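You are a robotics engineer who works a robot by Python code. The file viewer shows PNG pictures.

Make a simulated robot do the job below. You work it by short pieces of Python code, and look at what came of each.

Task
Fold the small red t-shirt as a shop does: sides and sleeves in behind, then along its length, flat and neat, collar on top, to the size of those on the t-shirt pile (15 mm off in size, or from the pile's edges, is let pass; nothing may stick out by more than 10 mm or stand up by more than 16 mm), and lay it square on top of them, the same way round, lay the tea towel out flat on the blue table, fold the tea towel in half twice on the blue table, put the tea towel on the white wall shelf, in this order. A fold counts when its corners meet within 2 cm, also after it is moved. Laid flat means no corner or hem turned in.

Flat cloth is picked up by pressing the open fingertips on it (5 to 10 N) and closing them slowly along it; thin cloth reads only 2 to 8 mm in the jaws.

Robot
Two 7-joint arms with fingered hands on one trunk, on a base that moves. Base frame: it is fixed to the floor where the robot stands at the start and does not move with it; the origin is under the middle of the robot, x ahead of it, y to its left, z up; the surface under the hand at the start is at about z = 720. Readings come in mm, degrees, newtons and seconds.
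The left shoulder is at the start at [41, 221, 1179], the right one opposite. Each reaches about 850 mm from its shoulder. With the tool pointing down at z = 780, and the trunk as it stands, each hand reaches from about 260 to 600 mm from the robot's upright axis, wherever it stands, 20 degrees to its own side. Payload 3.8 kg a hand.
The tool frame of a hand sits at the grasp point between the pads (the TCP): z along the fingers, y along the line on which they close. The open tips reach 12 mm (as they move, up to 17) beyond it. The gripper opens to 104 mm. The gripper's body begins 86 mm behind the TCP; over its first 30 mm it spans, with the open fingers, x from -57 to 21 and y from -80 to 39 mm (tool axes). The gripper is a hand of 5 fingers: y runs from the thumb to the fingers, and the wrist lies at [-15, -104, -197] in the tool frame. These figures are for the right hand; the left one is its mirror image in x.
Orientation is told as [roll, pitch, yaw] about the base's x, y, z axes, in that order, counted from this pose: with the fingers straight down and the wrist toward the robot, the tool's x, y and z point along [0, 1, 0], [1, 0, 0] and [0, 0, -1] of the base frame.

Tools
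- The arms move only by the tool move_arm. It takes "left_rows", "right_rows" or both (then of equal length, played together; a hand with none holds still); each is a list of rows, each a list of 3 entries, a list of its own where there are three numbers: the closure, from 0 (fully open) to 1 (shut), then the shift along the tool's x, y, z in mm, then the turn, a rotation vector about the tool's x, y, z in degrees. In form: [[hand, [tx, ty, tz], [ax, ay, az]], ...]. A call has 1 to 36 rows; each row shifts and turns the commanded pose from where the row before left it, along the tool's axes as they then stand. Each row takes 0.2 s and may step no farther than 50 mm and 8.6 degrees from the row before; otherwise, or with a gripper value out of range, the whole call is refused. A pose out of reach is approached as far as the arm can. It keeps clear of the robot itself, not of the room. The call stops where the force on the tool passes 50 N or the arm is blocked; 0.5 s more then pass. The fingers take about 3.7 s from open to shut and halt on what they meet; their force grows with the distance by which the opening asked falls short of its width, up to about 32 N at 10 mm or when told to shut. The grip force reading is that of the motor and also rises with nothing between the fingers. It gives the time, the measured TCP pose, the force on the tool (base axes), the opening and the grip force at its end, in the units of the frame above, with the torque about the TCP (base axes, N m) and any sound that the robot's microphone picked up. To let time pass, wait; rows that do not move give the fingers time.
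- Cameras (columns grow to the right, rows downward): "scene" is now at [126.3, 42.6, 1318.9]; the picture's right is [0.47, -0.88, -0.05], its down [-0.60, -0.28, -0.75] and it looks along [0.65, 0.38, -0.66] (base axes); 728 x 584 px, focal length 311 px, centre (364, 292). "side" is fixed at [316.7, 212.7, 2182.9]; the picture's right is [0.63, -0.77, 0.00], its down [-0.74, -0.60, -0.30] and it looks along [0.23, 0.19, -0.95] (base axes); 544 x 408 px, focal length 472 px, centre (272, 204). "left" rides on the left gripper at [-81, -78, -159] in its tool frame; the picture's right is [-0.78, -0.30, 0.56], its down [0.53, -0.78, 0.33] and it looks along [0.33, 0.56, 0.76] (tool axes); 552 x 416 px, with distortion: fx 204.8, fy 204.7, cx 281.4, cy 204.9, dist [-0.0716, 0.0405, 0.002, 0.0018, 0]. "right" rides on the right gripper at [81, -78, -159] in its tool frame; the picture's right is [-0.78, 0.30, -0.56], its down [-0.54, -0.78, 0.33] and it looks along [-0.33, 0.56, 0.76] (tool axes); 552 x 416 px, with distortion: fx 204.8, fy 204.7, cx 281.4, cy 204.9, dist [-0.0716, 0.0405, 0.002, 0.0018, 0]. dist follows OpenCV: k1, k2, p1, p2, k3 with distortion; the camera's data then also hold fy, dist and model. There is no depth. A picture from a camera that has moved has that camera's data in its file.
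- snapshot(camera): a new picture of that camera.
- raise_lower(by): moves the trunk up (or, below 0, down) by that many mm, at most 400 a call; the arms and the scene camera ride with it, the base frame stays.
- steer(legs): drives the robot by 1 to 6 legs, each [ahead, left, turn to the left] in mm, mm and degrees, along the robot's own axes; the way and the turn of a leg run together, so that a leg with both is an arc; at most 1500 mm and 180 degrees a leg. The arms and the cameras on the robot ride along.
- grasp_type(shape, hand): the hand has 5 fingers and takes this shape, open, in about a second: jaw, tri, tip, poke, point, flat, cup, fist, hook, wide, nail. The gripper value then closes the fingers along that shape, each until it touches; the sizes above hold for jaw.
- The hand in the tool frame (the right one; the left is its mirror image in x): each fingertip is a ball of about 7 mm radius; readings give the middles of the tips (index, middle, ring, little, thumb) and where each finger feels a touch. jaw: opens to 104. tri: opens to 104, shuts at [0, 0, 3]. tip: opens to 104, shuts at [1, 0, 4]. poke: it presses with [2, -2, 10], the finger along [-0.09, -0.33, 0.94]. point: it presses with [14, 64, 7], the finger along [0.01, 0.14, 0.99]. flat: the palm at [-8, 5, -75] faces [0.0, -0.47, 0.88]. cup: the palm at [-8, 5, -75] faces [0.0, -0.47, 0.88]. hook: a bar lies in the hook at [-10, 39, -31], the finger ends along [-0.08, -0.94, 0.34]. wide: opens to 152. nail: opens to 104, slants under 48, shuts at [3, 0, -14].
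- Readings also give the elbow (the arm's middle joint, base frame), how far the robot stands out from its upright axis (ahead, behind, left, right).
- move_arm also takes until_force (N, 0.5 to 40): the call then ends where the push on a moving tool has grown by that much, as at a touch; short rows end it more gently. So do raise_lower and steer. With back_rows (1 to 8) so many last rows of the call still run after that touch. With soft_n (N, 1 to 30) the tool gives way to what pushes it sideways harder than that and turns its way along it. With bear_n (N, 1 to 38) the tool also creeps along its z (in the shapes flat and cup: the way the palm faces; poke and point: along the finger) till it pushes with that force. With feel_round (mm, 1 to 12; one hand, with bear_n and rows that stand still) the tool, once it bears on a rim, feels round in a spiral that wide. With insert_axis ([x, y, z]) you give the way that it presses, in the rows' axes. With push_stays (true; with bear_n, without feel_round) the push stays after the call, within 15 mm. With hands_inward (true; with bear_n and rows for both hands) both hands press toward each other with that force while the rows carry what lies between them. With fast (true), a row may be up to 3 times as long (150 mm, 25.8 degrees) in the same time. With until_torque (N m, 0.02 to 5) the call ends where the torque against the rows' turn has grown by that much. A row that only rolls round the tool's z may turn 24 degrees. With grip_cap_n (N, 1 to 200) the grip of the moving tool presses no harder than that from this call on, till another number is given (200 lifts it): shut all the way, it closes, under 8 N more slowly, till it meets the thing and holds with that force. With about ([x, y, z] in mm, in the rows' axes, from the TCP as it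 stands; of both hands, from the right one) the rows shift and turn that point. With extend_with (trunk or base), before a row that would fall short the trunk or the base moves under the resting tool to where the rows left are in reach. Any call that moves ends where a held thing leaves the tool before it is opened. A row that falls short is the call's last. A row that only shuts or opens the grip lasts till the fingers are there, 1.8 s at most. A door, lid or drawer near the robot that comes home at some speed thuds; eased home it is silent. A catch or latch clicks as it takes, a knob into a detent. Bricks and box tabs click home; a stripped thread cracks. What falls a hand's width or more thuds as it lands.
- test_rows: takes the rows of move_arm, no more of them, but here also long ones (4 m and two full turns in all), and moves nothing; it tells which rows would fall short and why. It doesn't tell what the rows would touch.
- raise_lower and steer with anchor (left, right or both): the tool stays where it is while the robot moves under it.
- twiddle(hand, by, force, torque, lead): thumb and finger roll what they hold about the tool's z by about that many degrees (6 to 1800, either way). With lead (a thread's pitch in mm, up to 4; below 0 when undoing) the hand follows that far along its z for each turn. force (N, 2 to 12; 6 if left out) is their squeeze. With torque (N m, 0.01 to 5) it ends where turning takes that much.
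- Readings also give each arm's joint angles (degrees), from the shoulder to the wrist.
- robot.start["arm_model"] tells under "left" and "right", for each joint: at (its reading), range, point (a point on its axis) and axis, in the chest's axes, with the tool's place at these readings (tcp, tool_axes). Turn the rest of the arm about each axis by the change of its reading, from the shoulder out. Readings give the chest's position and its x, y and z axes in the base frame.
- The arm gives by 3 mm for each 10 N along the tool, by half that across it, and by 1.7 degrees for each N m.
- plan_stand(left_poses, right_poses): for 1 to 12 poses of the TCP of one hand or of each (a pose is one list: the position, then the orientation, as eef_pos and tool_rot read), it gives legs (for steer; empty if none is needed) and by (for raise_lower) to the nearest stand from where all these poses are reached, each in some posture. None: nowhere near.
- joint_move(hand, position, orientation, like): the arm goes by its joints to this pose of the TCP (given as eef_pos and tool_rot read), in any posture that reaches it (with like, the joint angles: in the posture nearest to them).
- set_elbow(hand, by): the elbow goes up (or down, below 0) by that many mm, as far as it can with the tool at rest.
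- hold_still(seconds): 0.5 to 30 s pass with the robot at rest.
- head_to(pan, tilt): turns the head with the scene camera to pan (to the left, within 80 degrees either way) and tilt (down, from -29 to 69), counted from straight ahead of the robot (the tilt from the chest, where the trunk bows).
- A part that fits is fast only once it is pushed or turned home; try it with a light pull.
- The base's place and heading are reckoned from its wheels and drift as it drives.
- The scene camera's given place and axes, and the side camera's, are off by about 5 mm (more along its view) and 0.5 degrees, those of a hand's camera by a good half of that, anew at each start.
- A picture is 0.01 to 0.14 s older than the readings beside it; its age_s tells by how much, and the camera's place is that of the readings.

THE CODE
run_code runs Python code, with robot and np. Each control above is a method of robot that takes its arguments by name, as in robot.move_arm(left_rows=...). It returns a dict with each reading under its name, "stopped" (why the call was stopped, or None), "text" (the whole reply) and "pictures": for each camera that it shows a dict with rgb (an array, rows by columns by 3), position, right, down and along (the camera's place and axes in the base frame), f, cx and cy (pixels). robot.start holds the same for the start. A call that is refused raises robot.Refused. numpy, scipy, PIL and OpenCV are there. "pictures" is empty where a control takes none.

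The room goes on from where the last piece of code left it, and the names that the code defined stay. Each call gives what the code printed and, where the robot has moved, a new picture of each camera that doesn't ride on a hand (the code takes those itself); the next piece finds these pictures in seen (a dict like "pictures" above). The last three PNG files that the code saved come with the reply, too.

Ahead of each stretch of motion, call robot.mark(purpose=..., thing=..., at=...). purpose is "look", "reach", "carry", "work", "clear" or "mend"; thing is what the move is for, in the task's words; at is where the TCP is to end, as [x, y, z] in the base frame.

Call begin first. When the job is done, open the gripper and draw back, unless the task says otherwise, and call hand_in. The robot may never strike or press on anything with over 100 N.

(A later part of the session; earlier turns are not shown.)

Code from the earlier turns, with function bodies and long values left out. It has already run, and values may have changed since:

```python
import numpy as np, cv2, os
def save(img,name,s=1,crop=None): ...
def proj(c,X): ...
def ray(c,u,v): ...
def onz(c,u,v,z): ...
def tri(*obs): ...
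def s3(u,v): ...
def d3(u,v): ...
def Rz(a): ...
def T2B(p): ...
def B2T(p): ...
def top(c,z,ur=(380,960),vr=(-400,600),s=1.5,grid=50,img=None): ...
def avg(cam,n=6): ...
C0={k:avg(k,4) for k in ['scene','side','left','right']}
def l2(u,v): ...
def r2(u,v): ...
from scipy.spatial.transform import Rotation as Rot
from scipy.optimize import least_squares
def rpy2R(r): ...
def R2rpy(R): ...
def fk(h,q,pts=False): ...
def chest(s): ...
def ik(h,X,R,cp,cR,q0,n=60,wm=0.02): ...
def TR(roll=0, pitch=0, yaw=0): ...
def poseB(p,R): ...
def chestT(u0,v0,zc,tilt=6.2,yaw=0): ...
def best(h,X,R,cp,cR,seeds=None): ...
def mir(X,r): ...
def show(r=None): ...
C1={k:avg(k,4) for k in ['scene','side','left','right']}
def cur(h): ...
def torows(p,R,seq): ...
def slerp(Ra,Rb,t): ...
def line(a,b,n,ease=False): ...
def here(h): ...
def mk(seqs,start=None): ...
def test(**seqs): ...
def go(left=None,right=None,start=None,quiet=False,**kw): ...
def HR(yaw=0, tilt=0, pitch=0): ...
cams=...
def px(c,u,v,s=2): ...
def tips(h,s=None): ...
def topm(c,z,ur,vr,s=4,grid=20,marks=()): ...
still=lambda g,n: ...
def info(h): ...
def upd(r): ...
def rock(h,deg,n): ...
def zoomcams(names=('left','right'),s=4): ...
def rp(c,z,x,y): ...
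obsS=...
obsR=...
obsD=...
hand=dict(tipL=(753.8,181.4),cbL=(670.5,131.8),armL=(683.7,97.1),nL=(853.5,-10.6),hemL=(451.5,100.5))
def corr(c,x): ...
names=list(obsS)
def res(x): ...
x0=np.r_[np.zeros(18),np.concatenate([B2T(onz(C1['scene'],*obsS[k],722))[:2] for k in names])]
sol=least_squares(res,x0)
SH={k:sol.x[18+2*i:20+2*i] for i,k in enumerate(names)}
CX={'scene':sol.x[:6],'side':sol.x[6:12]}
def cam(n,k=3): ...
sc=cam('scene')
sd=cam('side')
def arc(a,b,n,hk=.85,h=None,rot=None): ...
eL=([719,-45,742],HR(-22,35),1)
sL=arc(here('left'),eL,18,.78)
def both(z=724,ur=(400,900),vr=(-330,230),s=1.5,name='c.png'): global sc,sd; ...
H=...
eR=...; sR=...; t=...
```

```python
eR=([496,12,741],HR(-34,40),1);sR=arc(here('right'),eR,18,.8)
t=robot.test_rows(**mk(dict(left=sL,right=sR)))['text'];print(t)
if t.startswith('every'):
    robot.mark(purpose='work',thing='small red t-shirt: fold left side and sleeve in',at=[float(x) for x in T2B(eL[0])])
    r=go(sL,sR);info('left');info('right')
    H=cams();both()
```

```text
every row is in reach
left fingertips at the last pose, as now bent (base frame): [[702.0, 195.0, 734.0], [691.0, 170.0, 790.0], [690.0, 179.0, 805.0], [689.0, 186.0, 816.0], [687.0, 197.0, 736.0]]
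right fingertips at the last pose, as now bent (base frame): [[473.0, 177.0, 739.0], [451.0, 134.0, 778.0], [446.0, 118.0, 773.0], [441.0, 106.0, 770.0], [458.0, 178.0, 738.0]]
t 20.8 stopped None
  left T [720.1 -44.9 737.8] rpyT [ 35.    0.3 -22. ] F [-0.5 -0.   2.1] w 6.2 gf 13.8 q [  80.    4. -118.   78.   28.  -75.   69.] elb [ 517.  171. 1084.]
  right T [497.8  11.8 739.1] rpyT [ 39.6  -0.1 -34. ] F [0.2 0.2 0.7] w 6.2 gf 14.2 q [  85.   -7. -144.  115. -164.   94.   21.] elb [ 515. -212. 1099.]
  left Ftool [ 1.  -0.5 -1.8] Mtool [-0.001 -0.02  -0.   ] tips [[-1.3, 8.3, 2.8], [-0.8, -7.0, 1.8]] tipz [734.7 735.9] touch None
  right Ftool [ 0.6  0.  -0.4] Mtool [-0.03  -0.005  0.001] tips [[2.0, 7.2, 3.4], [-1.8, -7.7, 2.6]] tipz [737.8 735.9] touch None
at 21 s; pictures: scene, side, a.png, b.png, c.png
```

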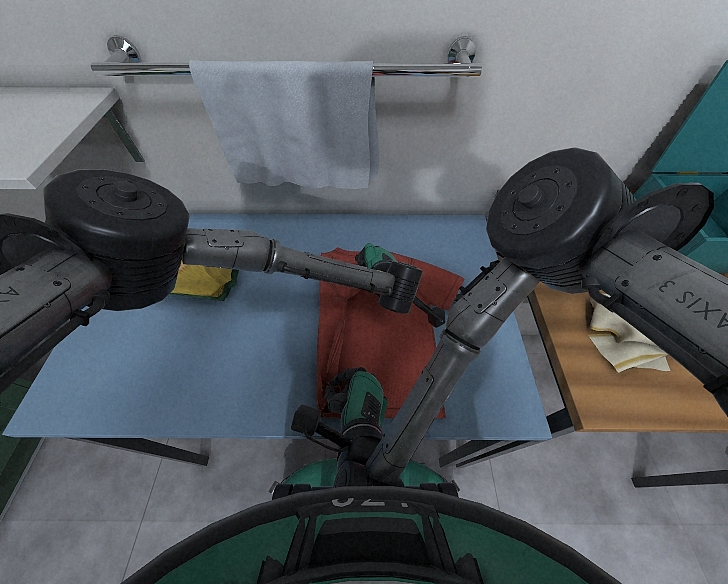

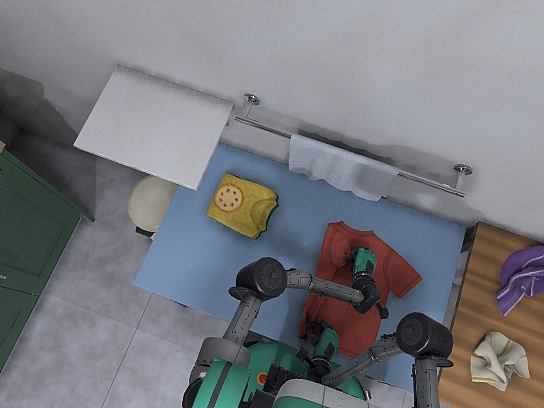

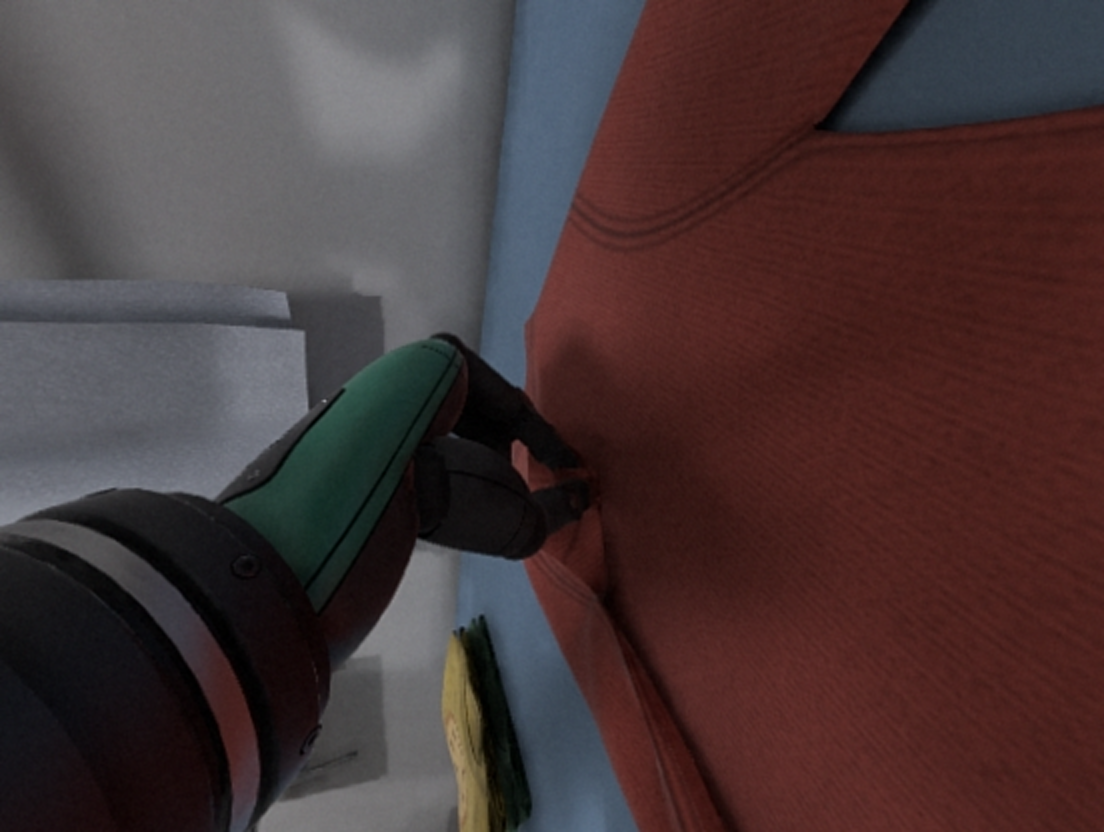

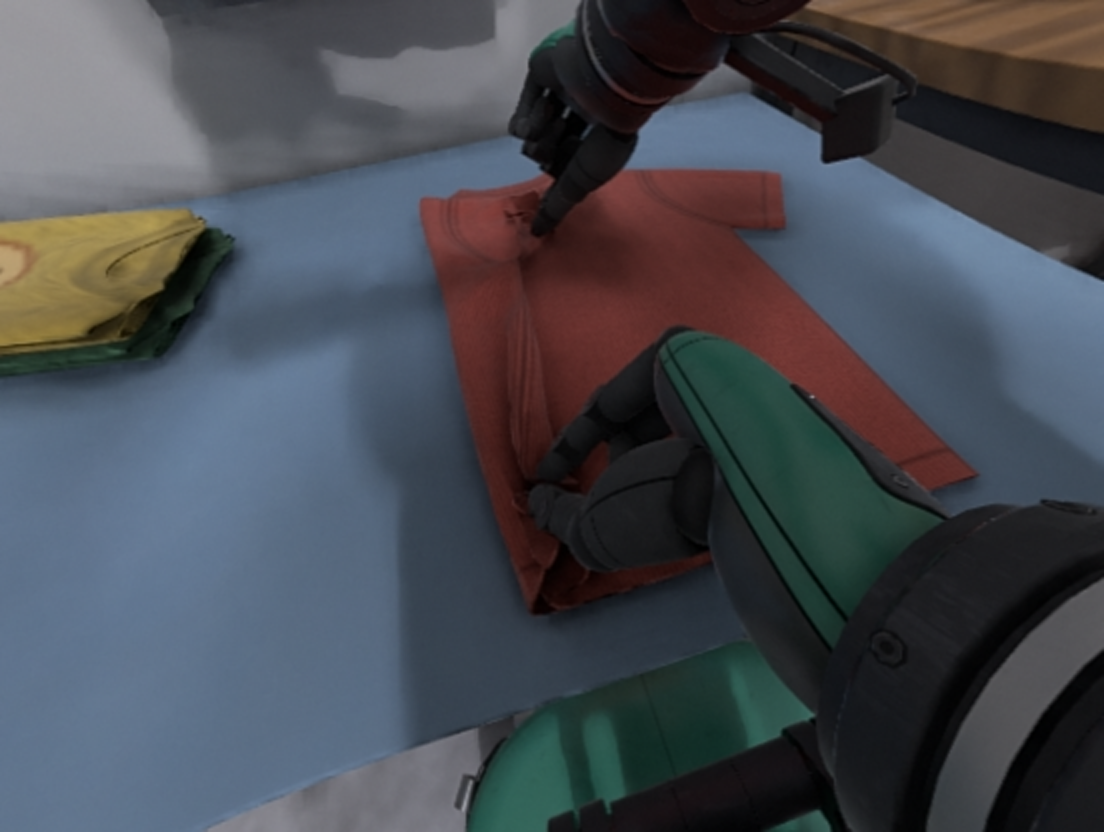

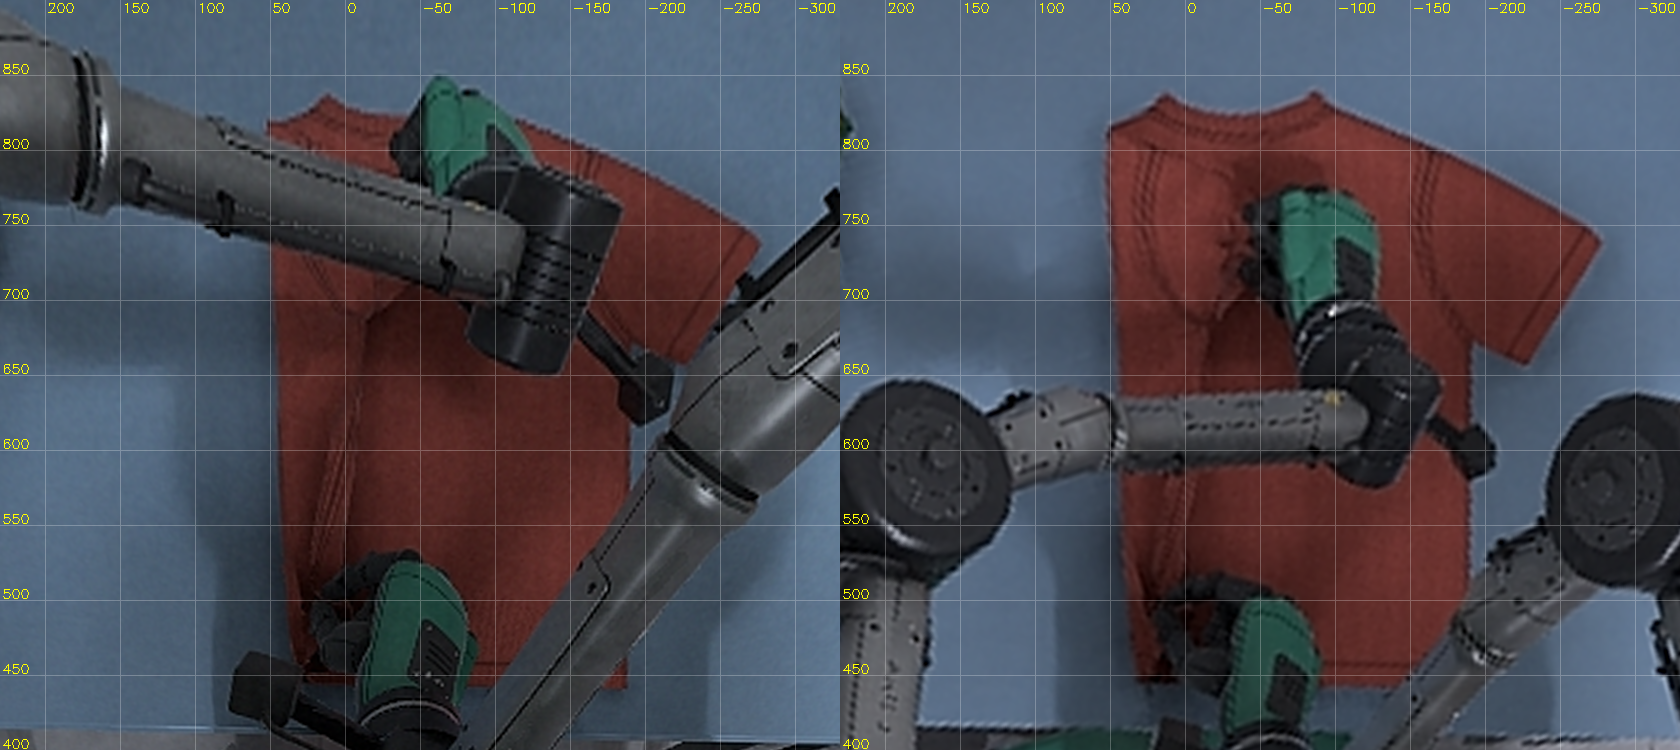

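```python
H={n:avg(n,8) for n in ('left','right')}
def enh(im,g=1.6):
    return np.clip(255*(im/255.)**(1/g)*1.1,0,255).astype(np.uint8)
save(enh(H['right']['rgb']),'a.png',7,(215,180,355,320))
save(enh(H['right']['rgb']),'b.png',8,(195,65,325,160))
save(enh(H['left']['rgb']),'c.png',5,(220,200,400,416))
```

```text
at 21 s; pictures: a.png, b.png, c.png
```

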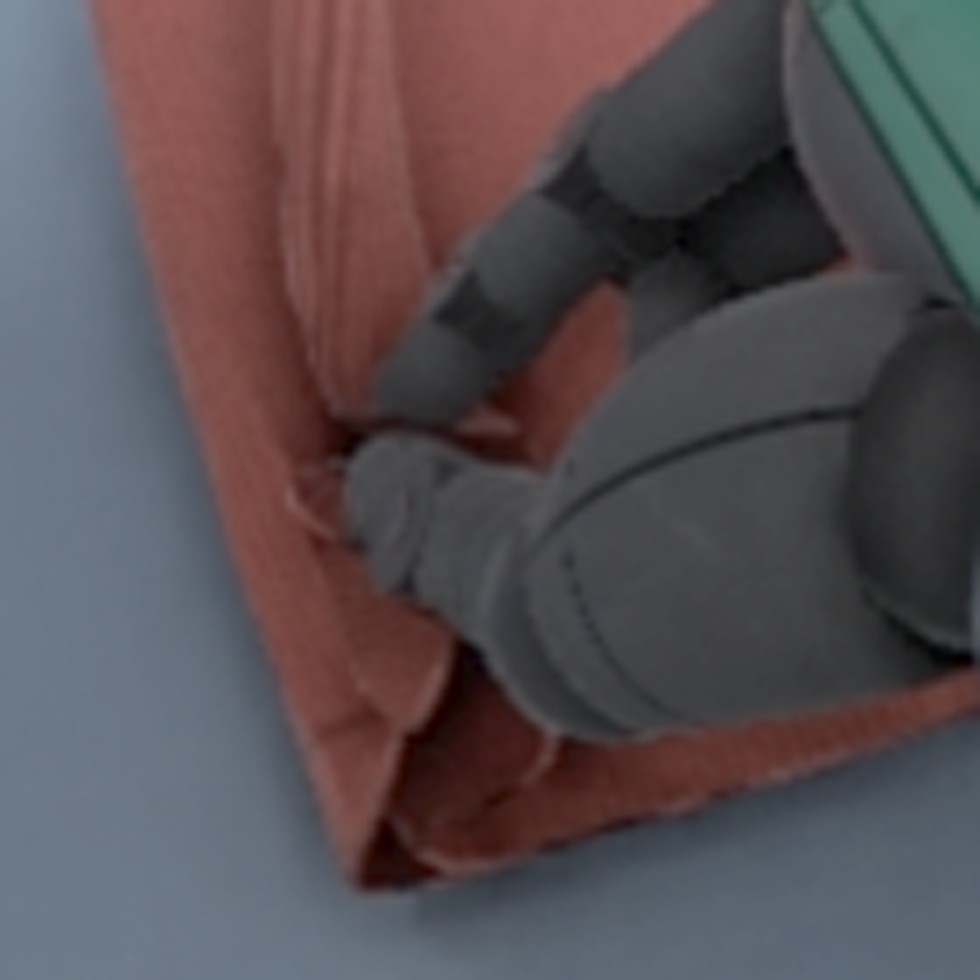

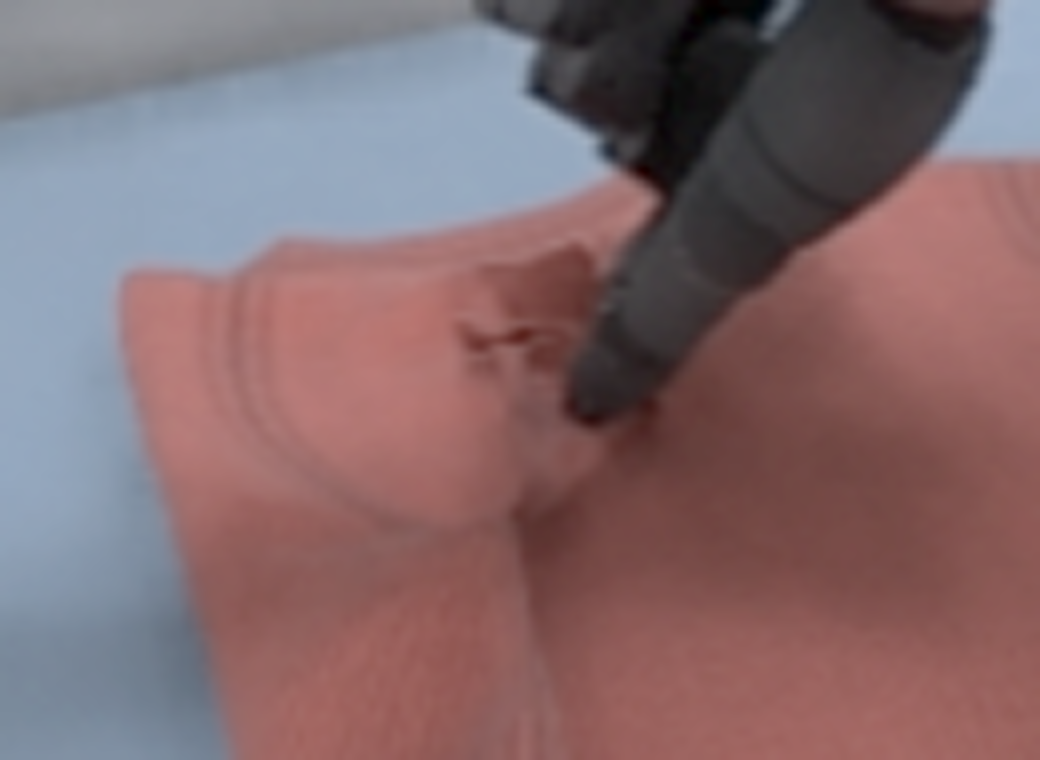

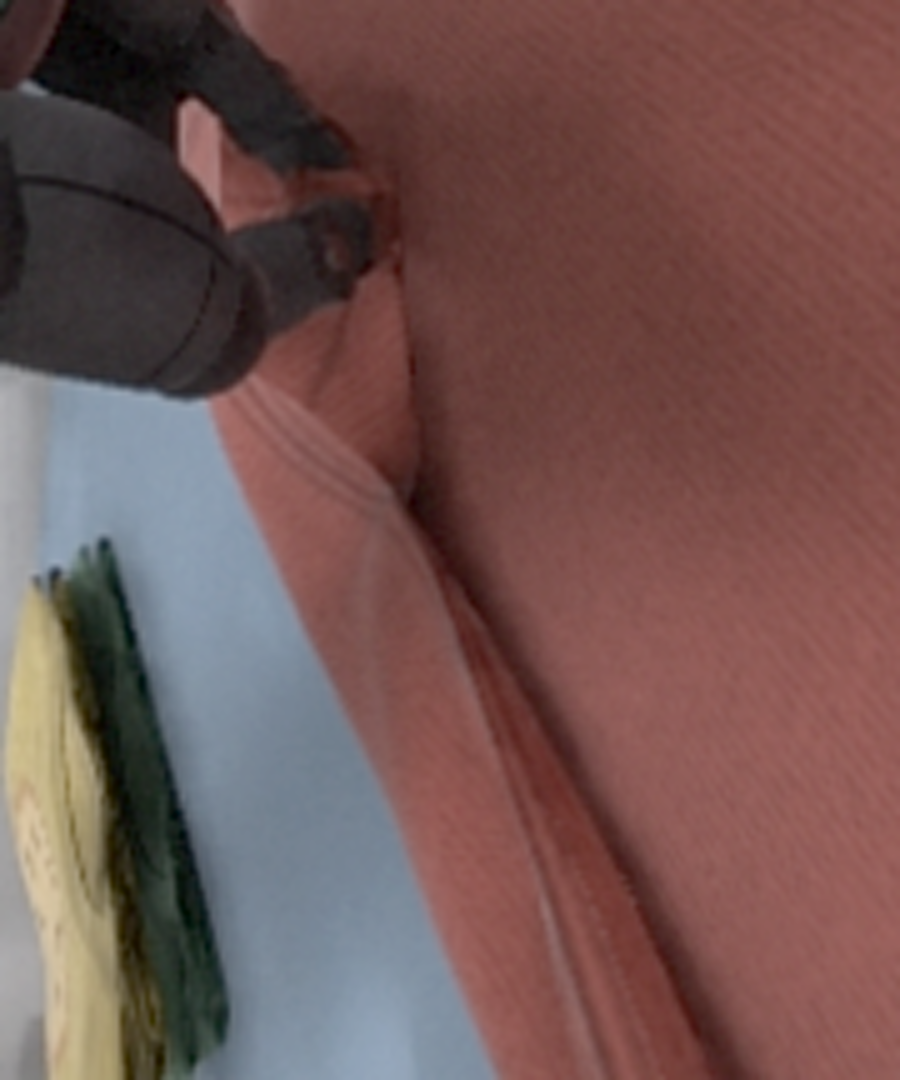

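```python
robot.mark(purpose='clear',thing='small red t-shirt: left flap',at=[float(x) for x in T2B([700,-110,820])])
a=here('left');b=here('right')
sL=line(a,([718,-52,745],a[1],.85),3)+line(([718,-52,745],a[1],.85),([715,-68,750],a[1],.55),5)+line(([715,-68,750],a[1],.55),([705,-90,810],HR(-22,25),.6),4)
sR=line(b,([489,4,745],b[1],.85),3)+line(([489,4,745],b[1],.85),([480,-14,748],b[1],.55),5)+line(([480,-14,748],b[1],.55),([480,-55,810],HR(-34,30),.6),4)
t=robot.test_rows(**mk(dict(left=sL,right=sR)))['text'];print(t)
if t.startswith('every'):
    r=go(sL,sR);H=cams();both()
```

```text
every row is in reach
left fingertips at the last pose, as now bent (base frame): [[703.0, 148.0, 807.0], [692.0, 132.0, 867.0], [691.0, 143.0, 880.0], [690.0, 152.0, 890.0], [688.0, 149.0, 807.0]]
right fingertips at the last pose, as now bent (base frame): [[478.0, 108.0, 808.0], [459.0, 72.0, 856.0], [453.0, 55.0, 853.0], [447.0, 43.0, 852.0], [464.0, 108.0, 807.0]]
t 24.2 stopped None
  left T [705.1 -89.8 809.2] rpyT [ 25.1   0.  -21.9] F [-0.   0.2  0.2] w 41.3 gf 0.1 q [  84.    8. -108.   88.   33.  -78.   67.] elb [ 525.  188. 1109.]
  right T [479.2 -55.4 809.1] rpyT [ 30.   -0.2 -34. ] F [-0.4  0.1 -0.6] w 41.3 gf 0.1 q [ 102.   -2. -141.  137. -150.   94.   20.] elb [ 529. -237. 1188.]
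at 24 s; pictures: scene, side, a.png, b.png, c.png
```

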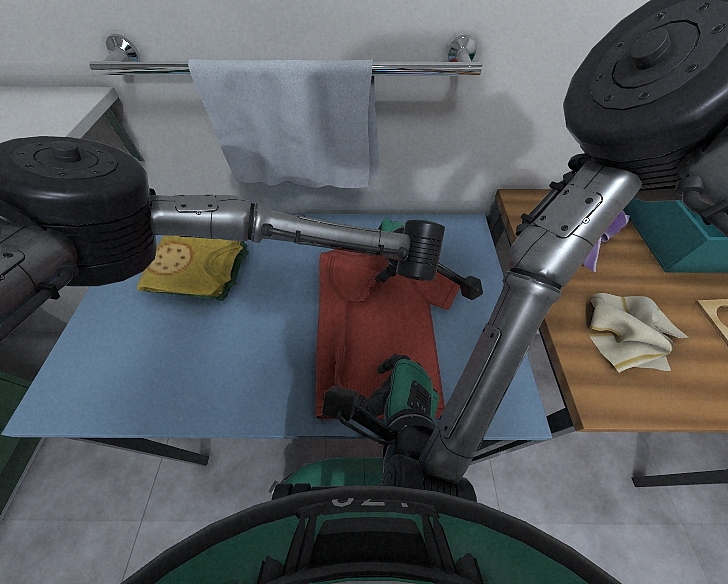

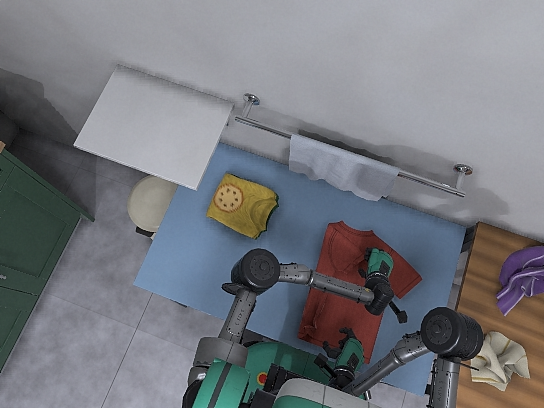

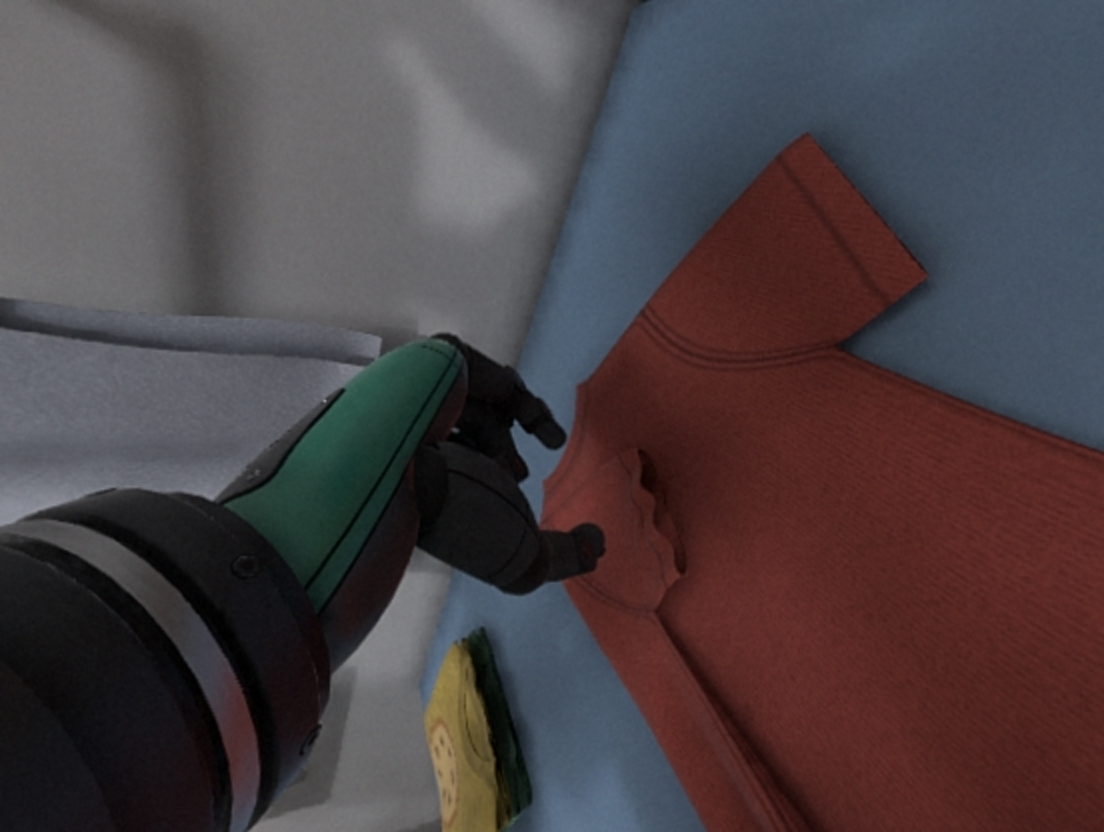

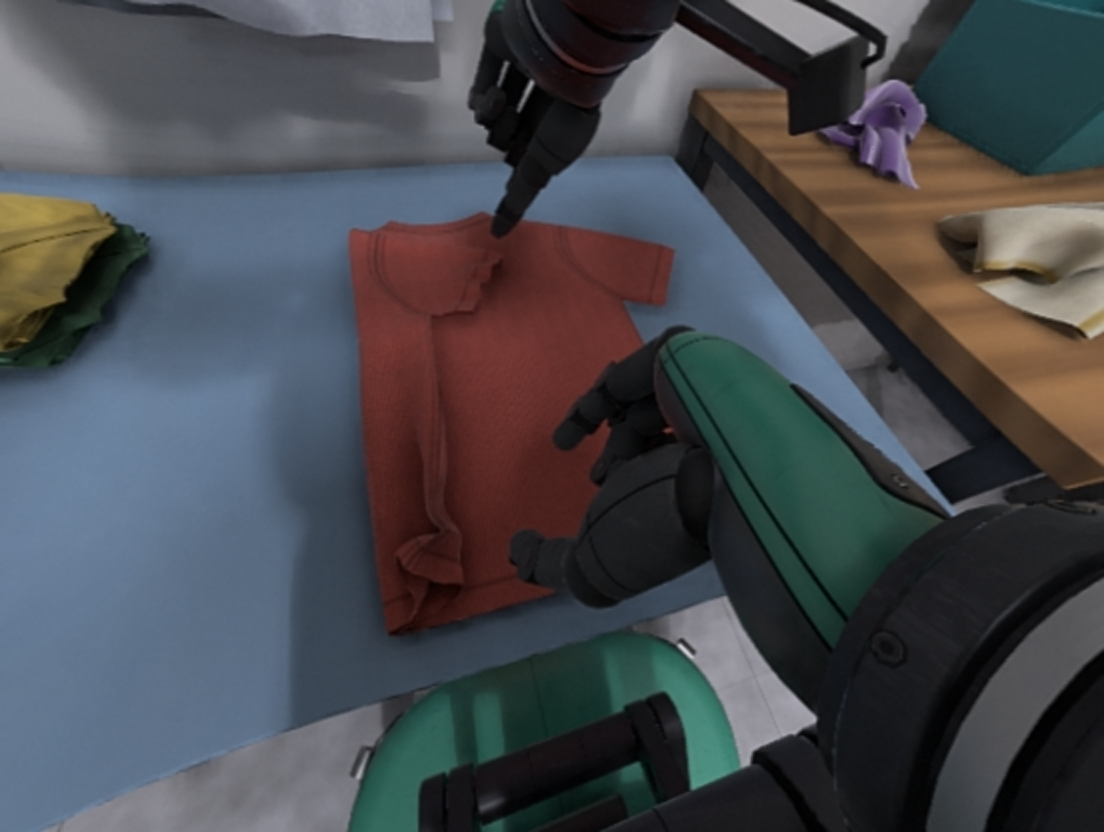

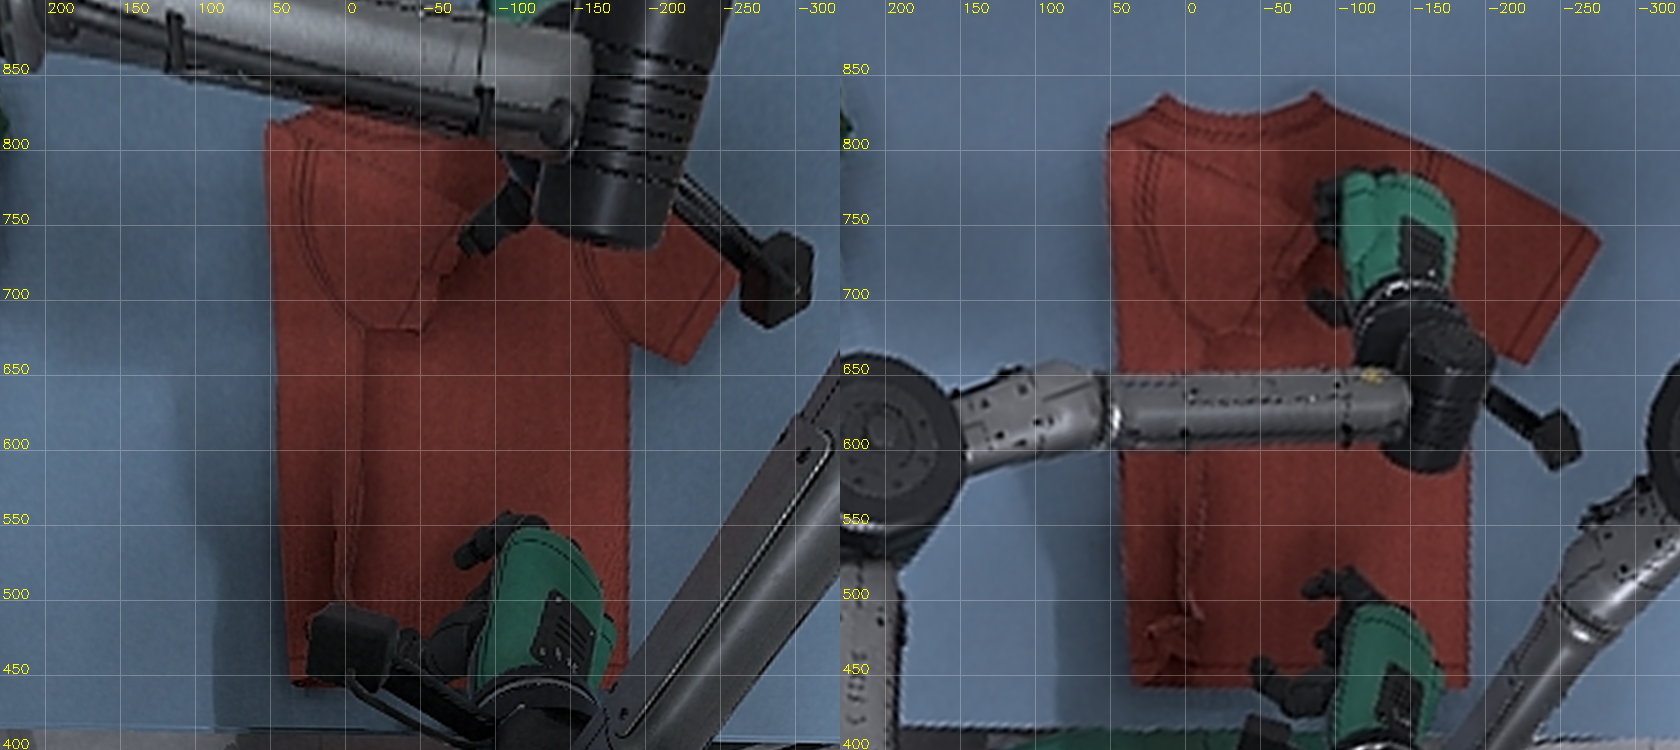

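```python
H={n:avg(n,10) for n in ('left','right')}
save(enh(H['right']['rgb']),'a.png',11,(175,235,265,325))
sd=cam('side',10);sc=cam('scene',10)
save(np.hstack([enh(top(c,728,(420,560),(-60,70),4.5,20)) for c in (sd,H['right'],sc)]),'b.png')
save(enh(H['left']['rgb']),'c.png',8,(260,200,380,330))
```

```text
at 24 s; pictures: a.png, b.png, c.png
```

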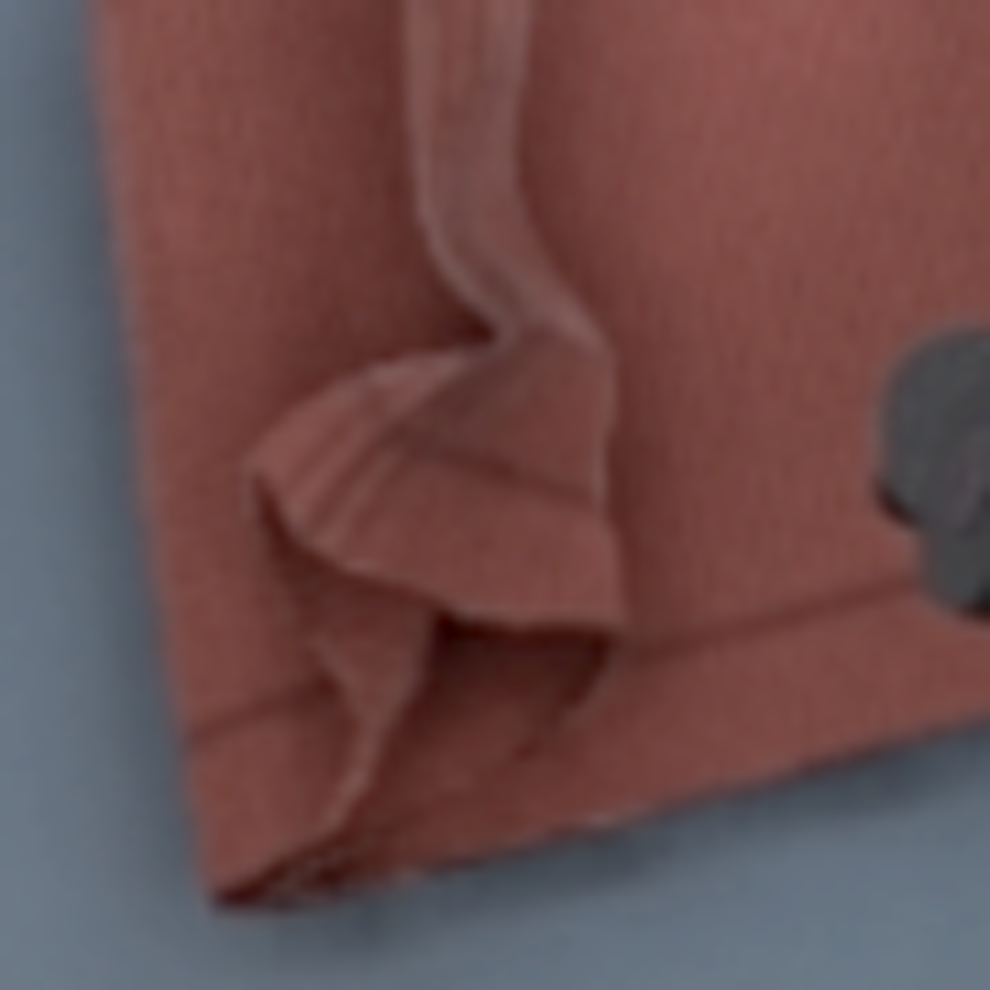

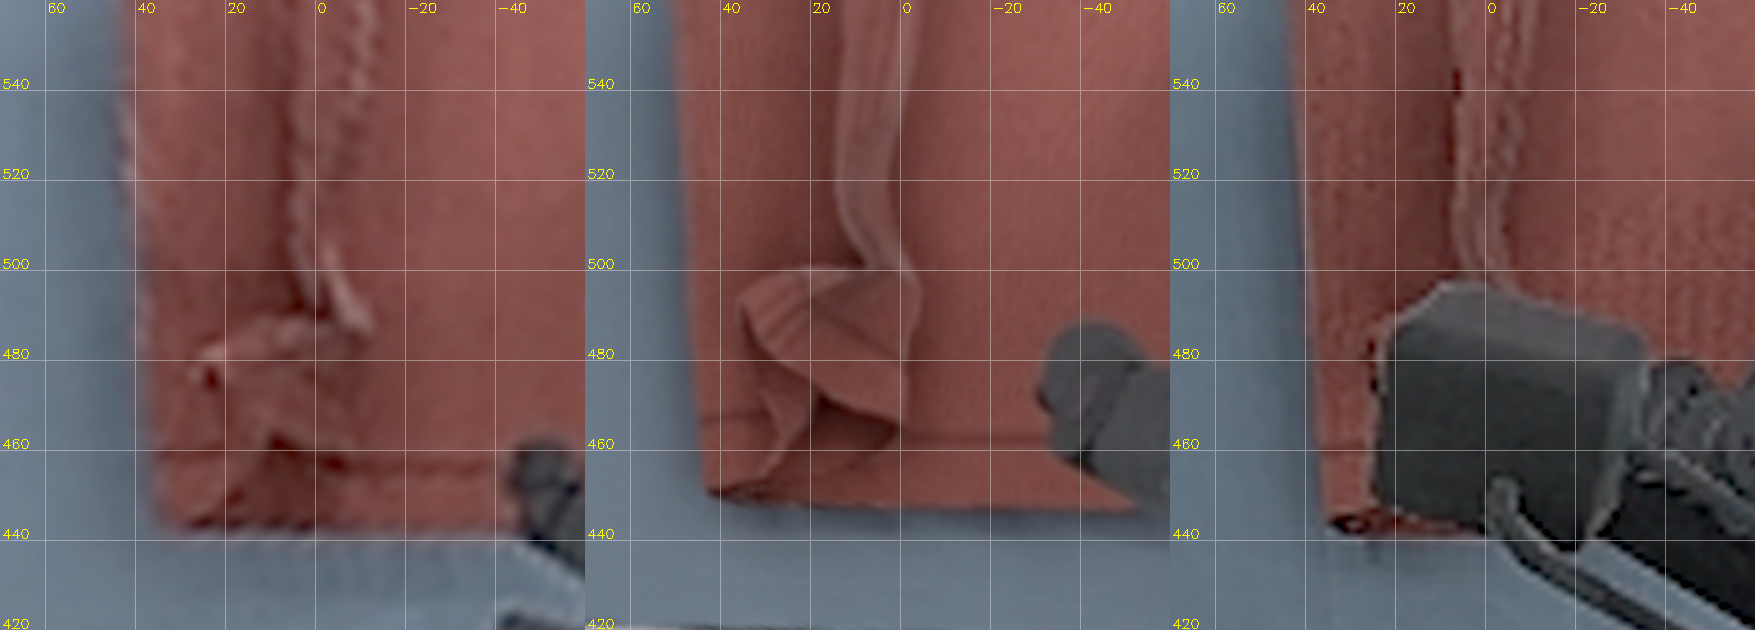

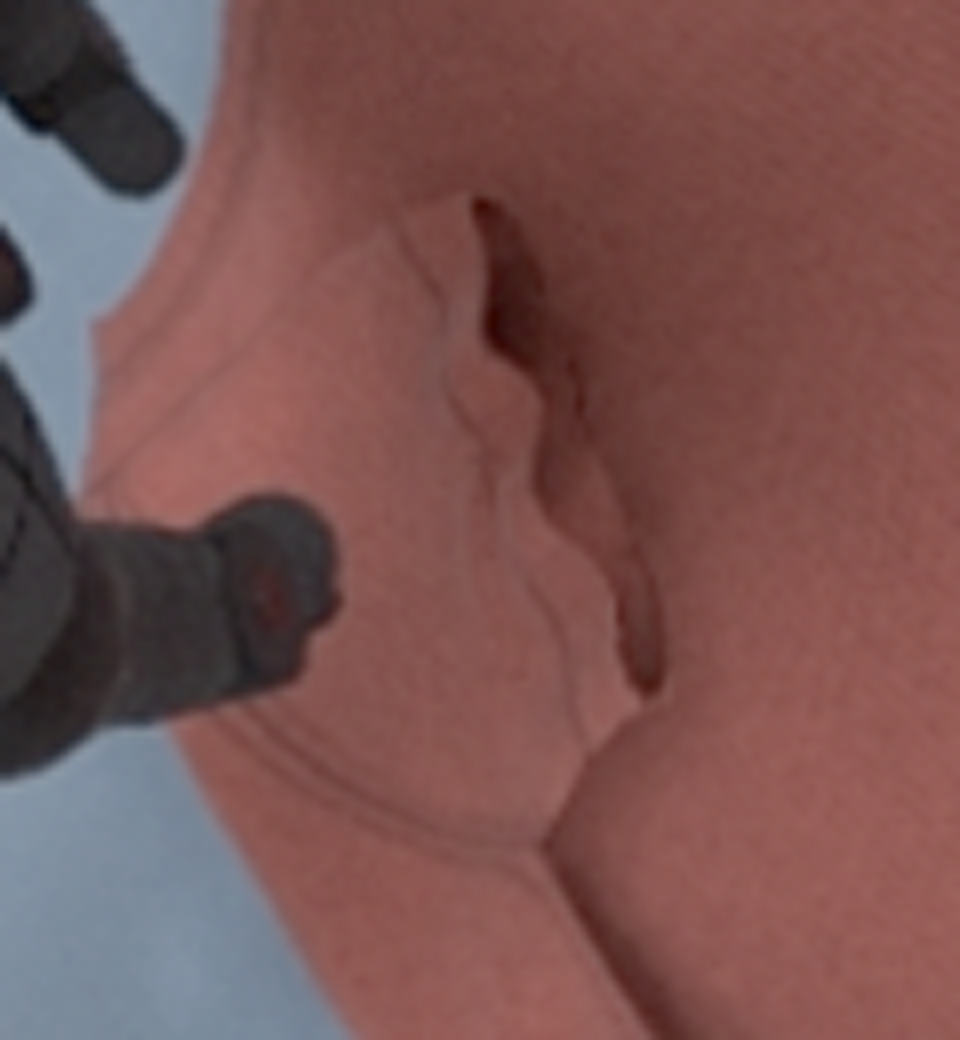

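```python
def spline(keys,ns,ease=True):
    # smooth path through keys (p,R,g); ns rows between neighbours
    from scipy.interpolate import PchipInterpolator
    tk=np.r_[0,np.cumsum(ns)];Pk=np.array([k[0] for k in keys],float)
    f=PchipInterpolator(tk,Pk,axis=0);out=[]
    for i in range(1,tk[-1]+1):
        j=min(np.searchsorted(tk,i)-1,len(ns)-1);t=(i-tk[j])/ns[j]
        out.append((f(i),slerp(keys[j][1],keys[j+1][1],t),keys[j][2]*(1-t)+keys[j+1][2]*t))
    return out
def trygo(left=None,right=None,**kw):
    seqs={h:s for h,s in (('left',left),('right',right)) if s is not None}
    t=robot.test_rows(**mk(seqs))['text']
    if not t.startswith('every'):
        print('NOT MOVED:',t[:600]);return None
    return go(left,right,**kw)
Rb=HR(-32,30)
sR=spline([here('right'),([494,35,775],Rb,.88),([497,53,739],Rb,.92),([484,22,738],Rb,.92),([452,-30,737],HR(-34,34),.92),([455,-60,790],HR(-34,30),.7)],[5,4,4,7,4])
robot.mark(purpose='mend',thing='small red t-shirt: curled hem corner',at=[float(x) for x in T2B([452,-30,737])])
r=trygo(right=sR)
if r:
    H=cams(('right',));save(enh(H['right']['rgb']),'b.png',6,(150,170,310,330));both()
```

```text
t 29.5 stopped None
  left T [705.1 -89.7 809.2] rpyT [ 25.1   0.  -21.9] F [0.1 0.2 0. ] w 41.3 gf 0.1 q [  84.    8. -108.   88.   33.  -78.   67.] elb [ 525.  187. 1110.]
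  right T [455.3 -59.8 790.1] rpyT [ 30.5   0.  -34.1] F [-0.4  0.4 -0.1] w 30.8 gf 0.0 q [  91.    3. -142.  136. -159.  101.   16.] elb [ 526. -262. 1131.]
at 30 s; pictures: scene, side, a.png, b.png, c.png
```

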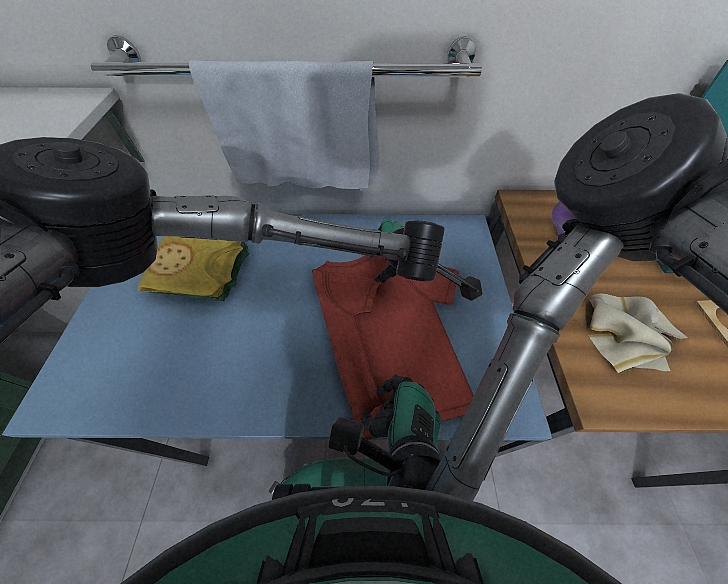

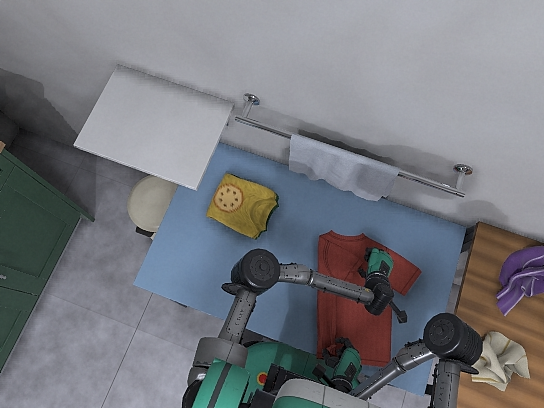

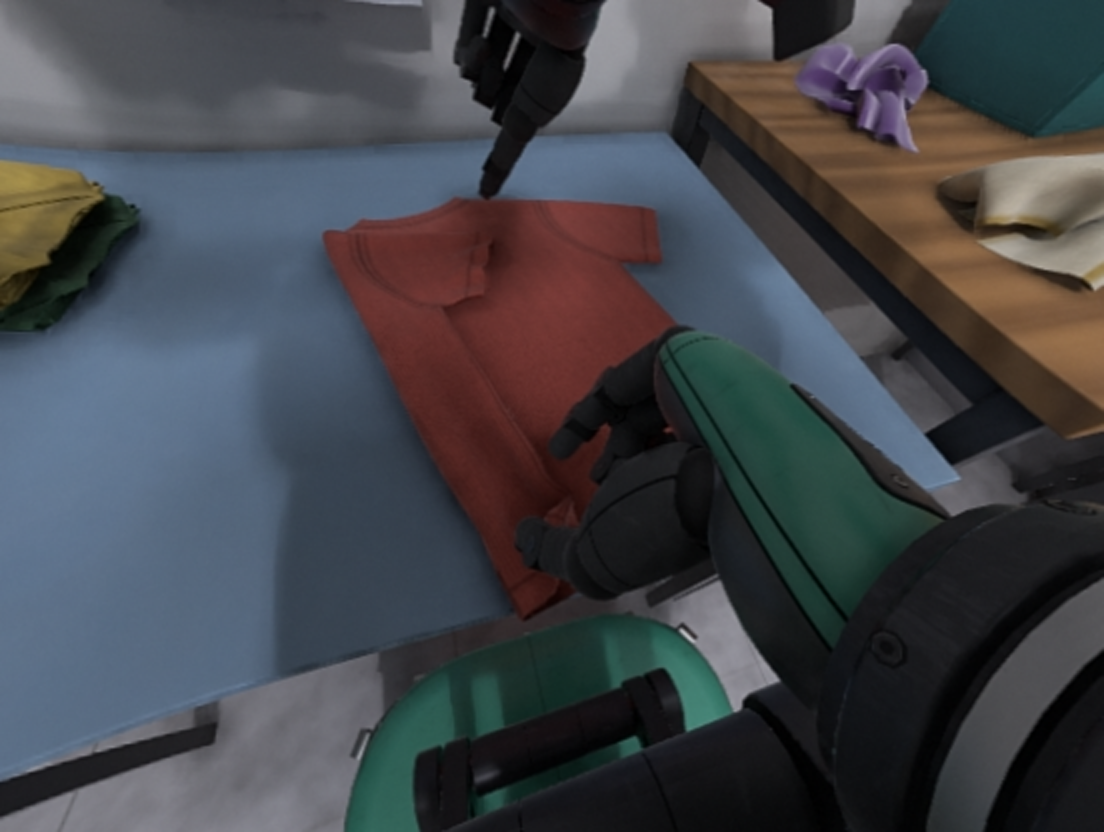

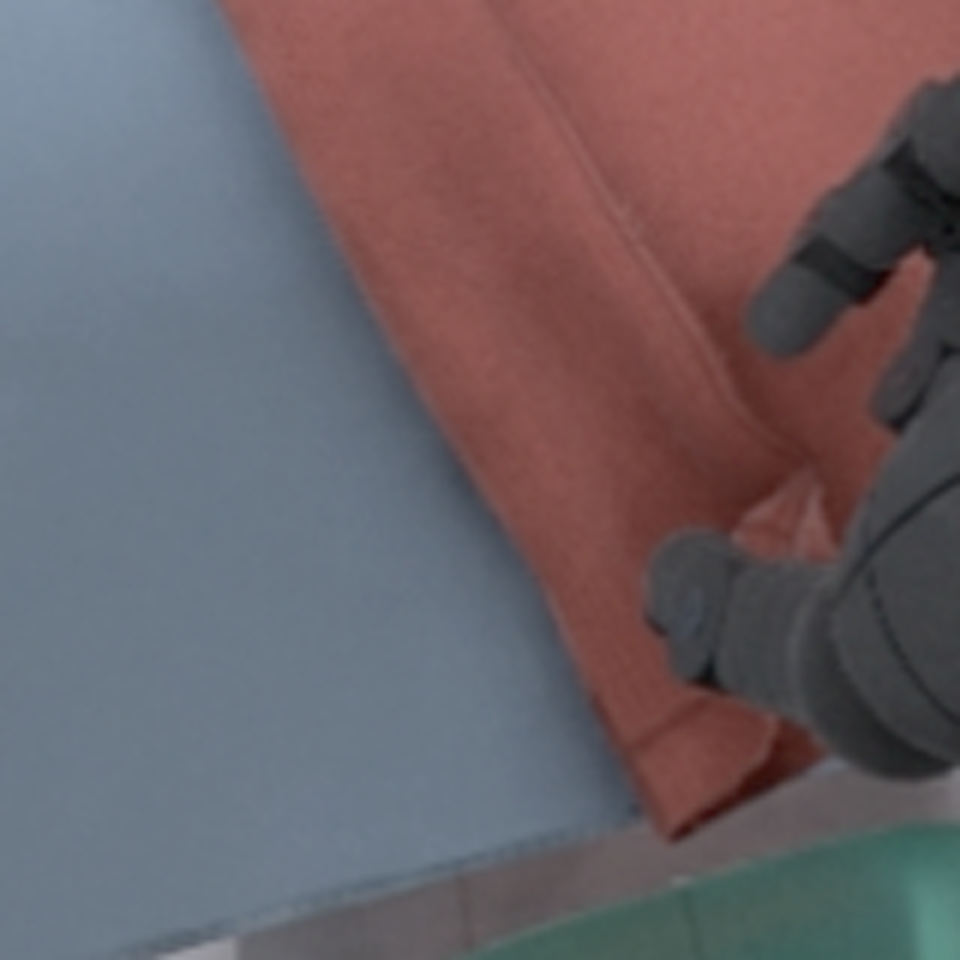

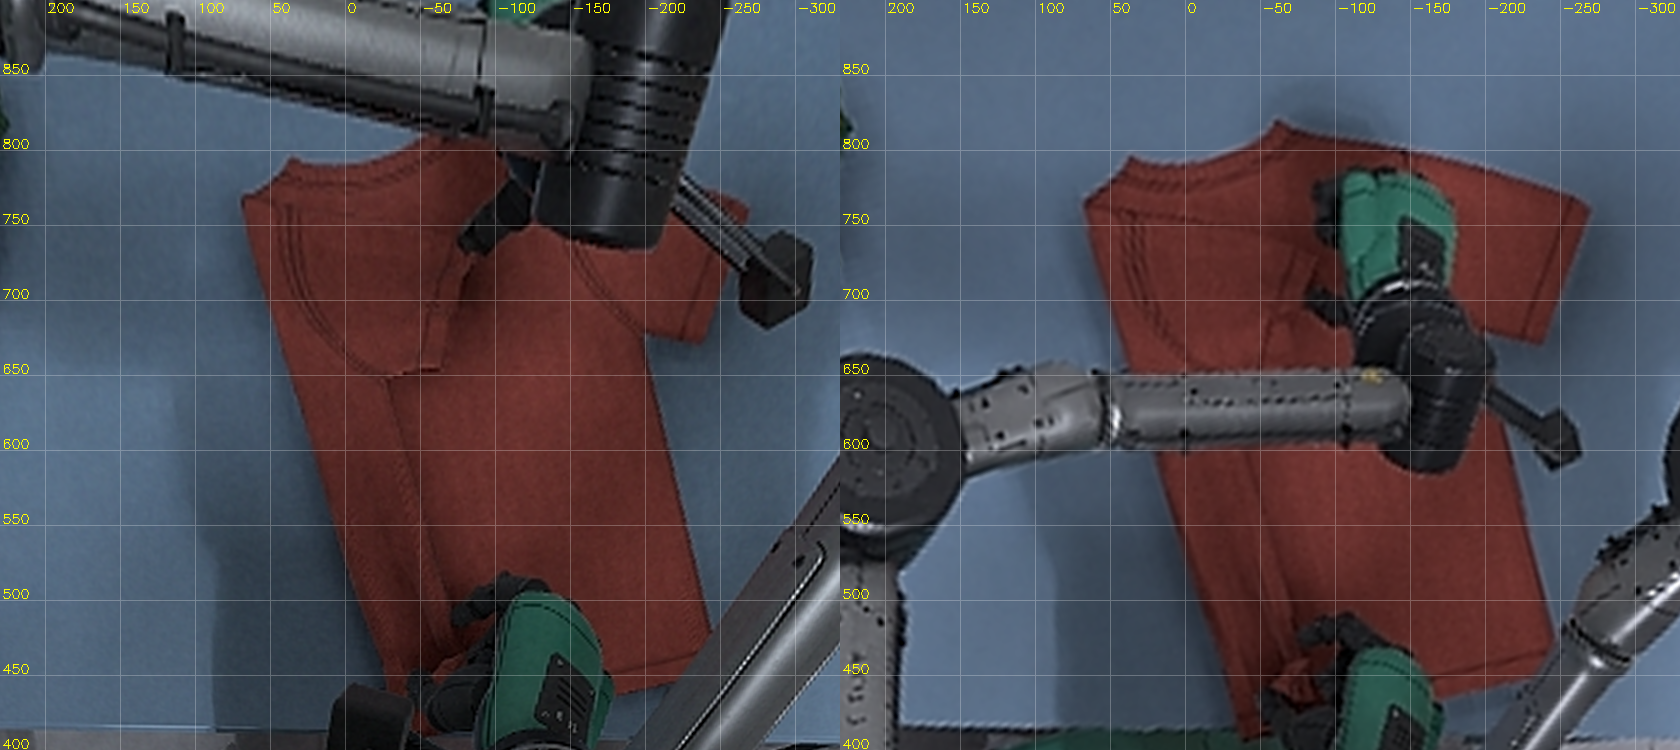

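```python
a=here('left');b=here('right')
sR=line(b,([540,-270,860],HR(-34,10),.7),9,True);sR+= [sR[-1]]*4
sL=spline([a,([660,-40,830],HR(-10,15),.65),([475,-35,800],HR(30,-12),.85)],[4,9])
robot.mark(purpose='mend',thing='small red t-shirt: curled hem corner',at=[float(x) for x in T2B([475,-35,800])])
r=trygo(sL,sR)
c,r_=chestT(199,-42,1183)
q,e,aa,m=ik('right',[700,-240,830],HR(-25,25),c,r_,[70,50,-110,100,10,-45,120]);print(q.round(),e,aa,m)
if r:
    H=cams(('left',));save(enh(H['left']['rgb']),'b.png',6,(220,170,380,330));both()
```

```text
NOT MOVED: right hand would fall short: row 2, 3, 4, 5, 6, 7, 8, 9 (row 2: the arm would meet the robot's body; short by 12.0 mm and 1.0 degrees; the last pose is in reach with the trunk moved by 50.0 mm; with extend_with the robot looks for a place from which the rows are in reach)
left fingertips at the last pose, as now bent (base frame): [[478.0, 144.0, 797.0], [444.0, 132.0, 845.0], [428.0, 142.0, 850.0], [418.0, 149.0, 854.0], [441.0, 101.0, 798.0]]
right fingertips at the last pose, as now bent (base frame): [[621.0, -81.0, 857.0], [591.0, -90.0, 906.0], [584.0, -107.0, 911.0], [580.0, -118.0, 916
[ 59.  67. -81. 118.  24. -52. 107.] 4.865013002195067e-13 3.963354932783837e-14 25.91957420419469
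at 30 s; pictures: scene, side
```

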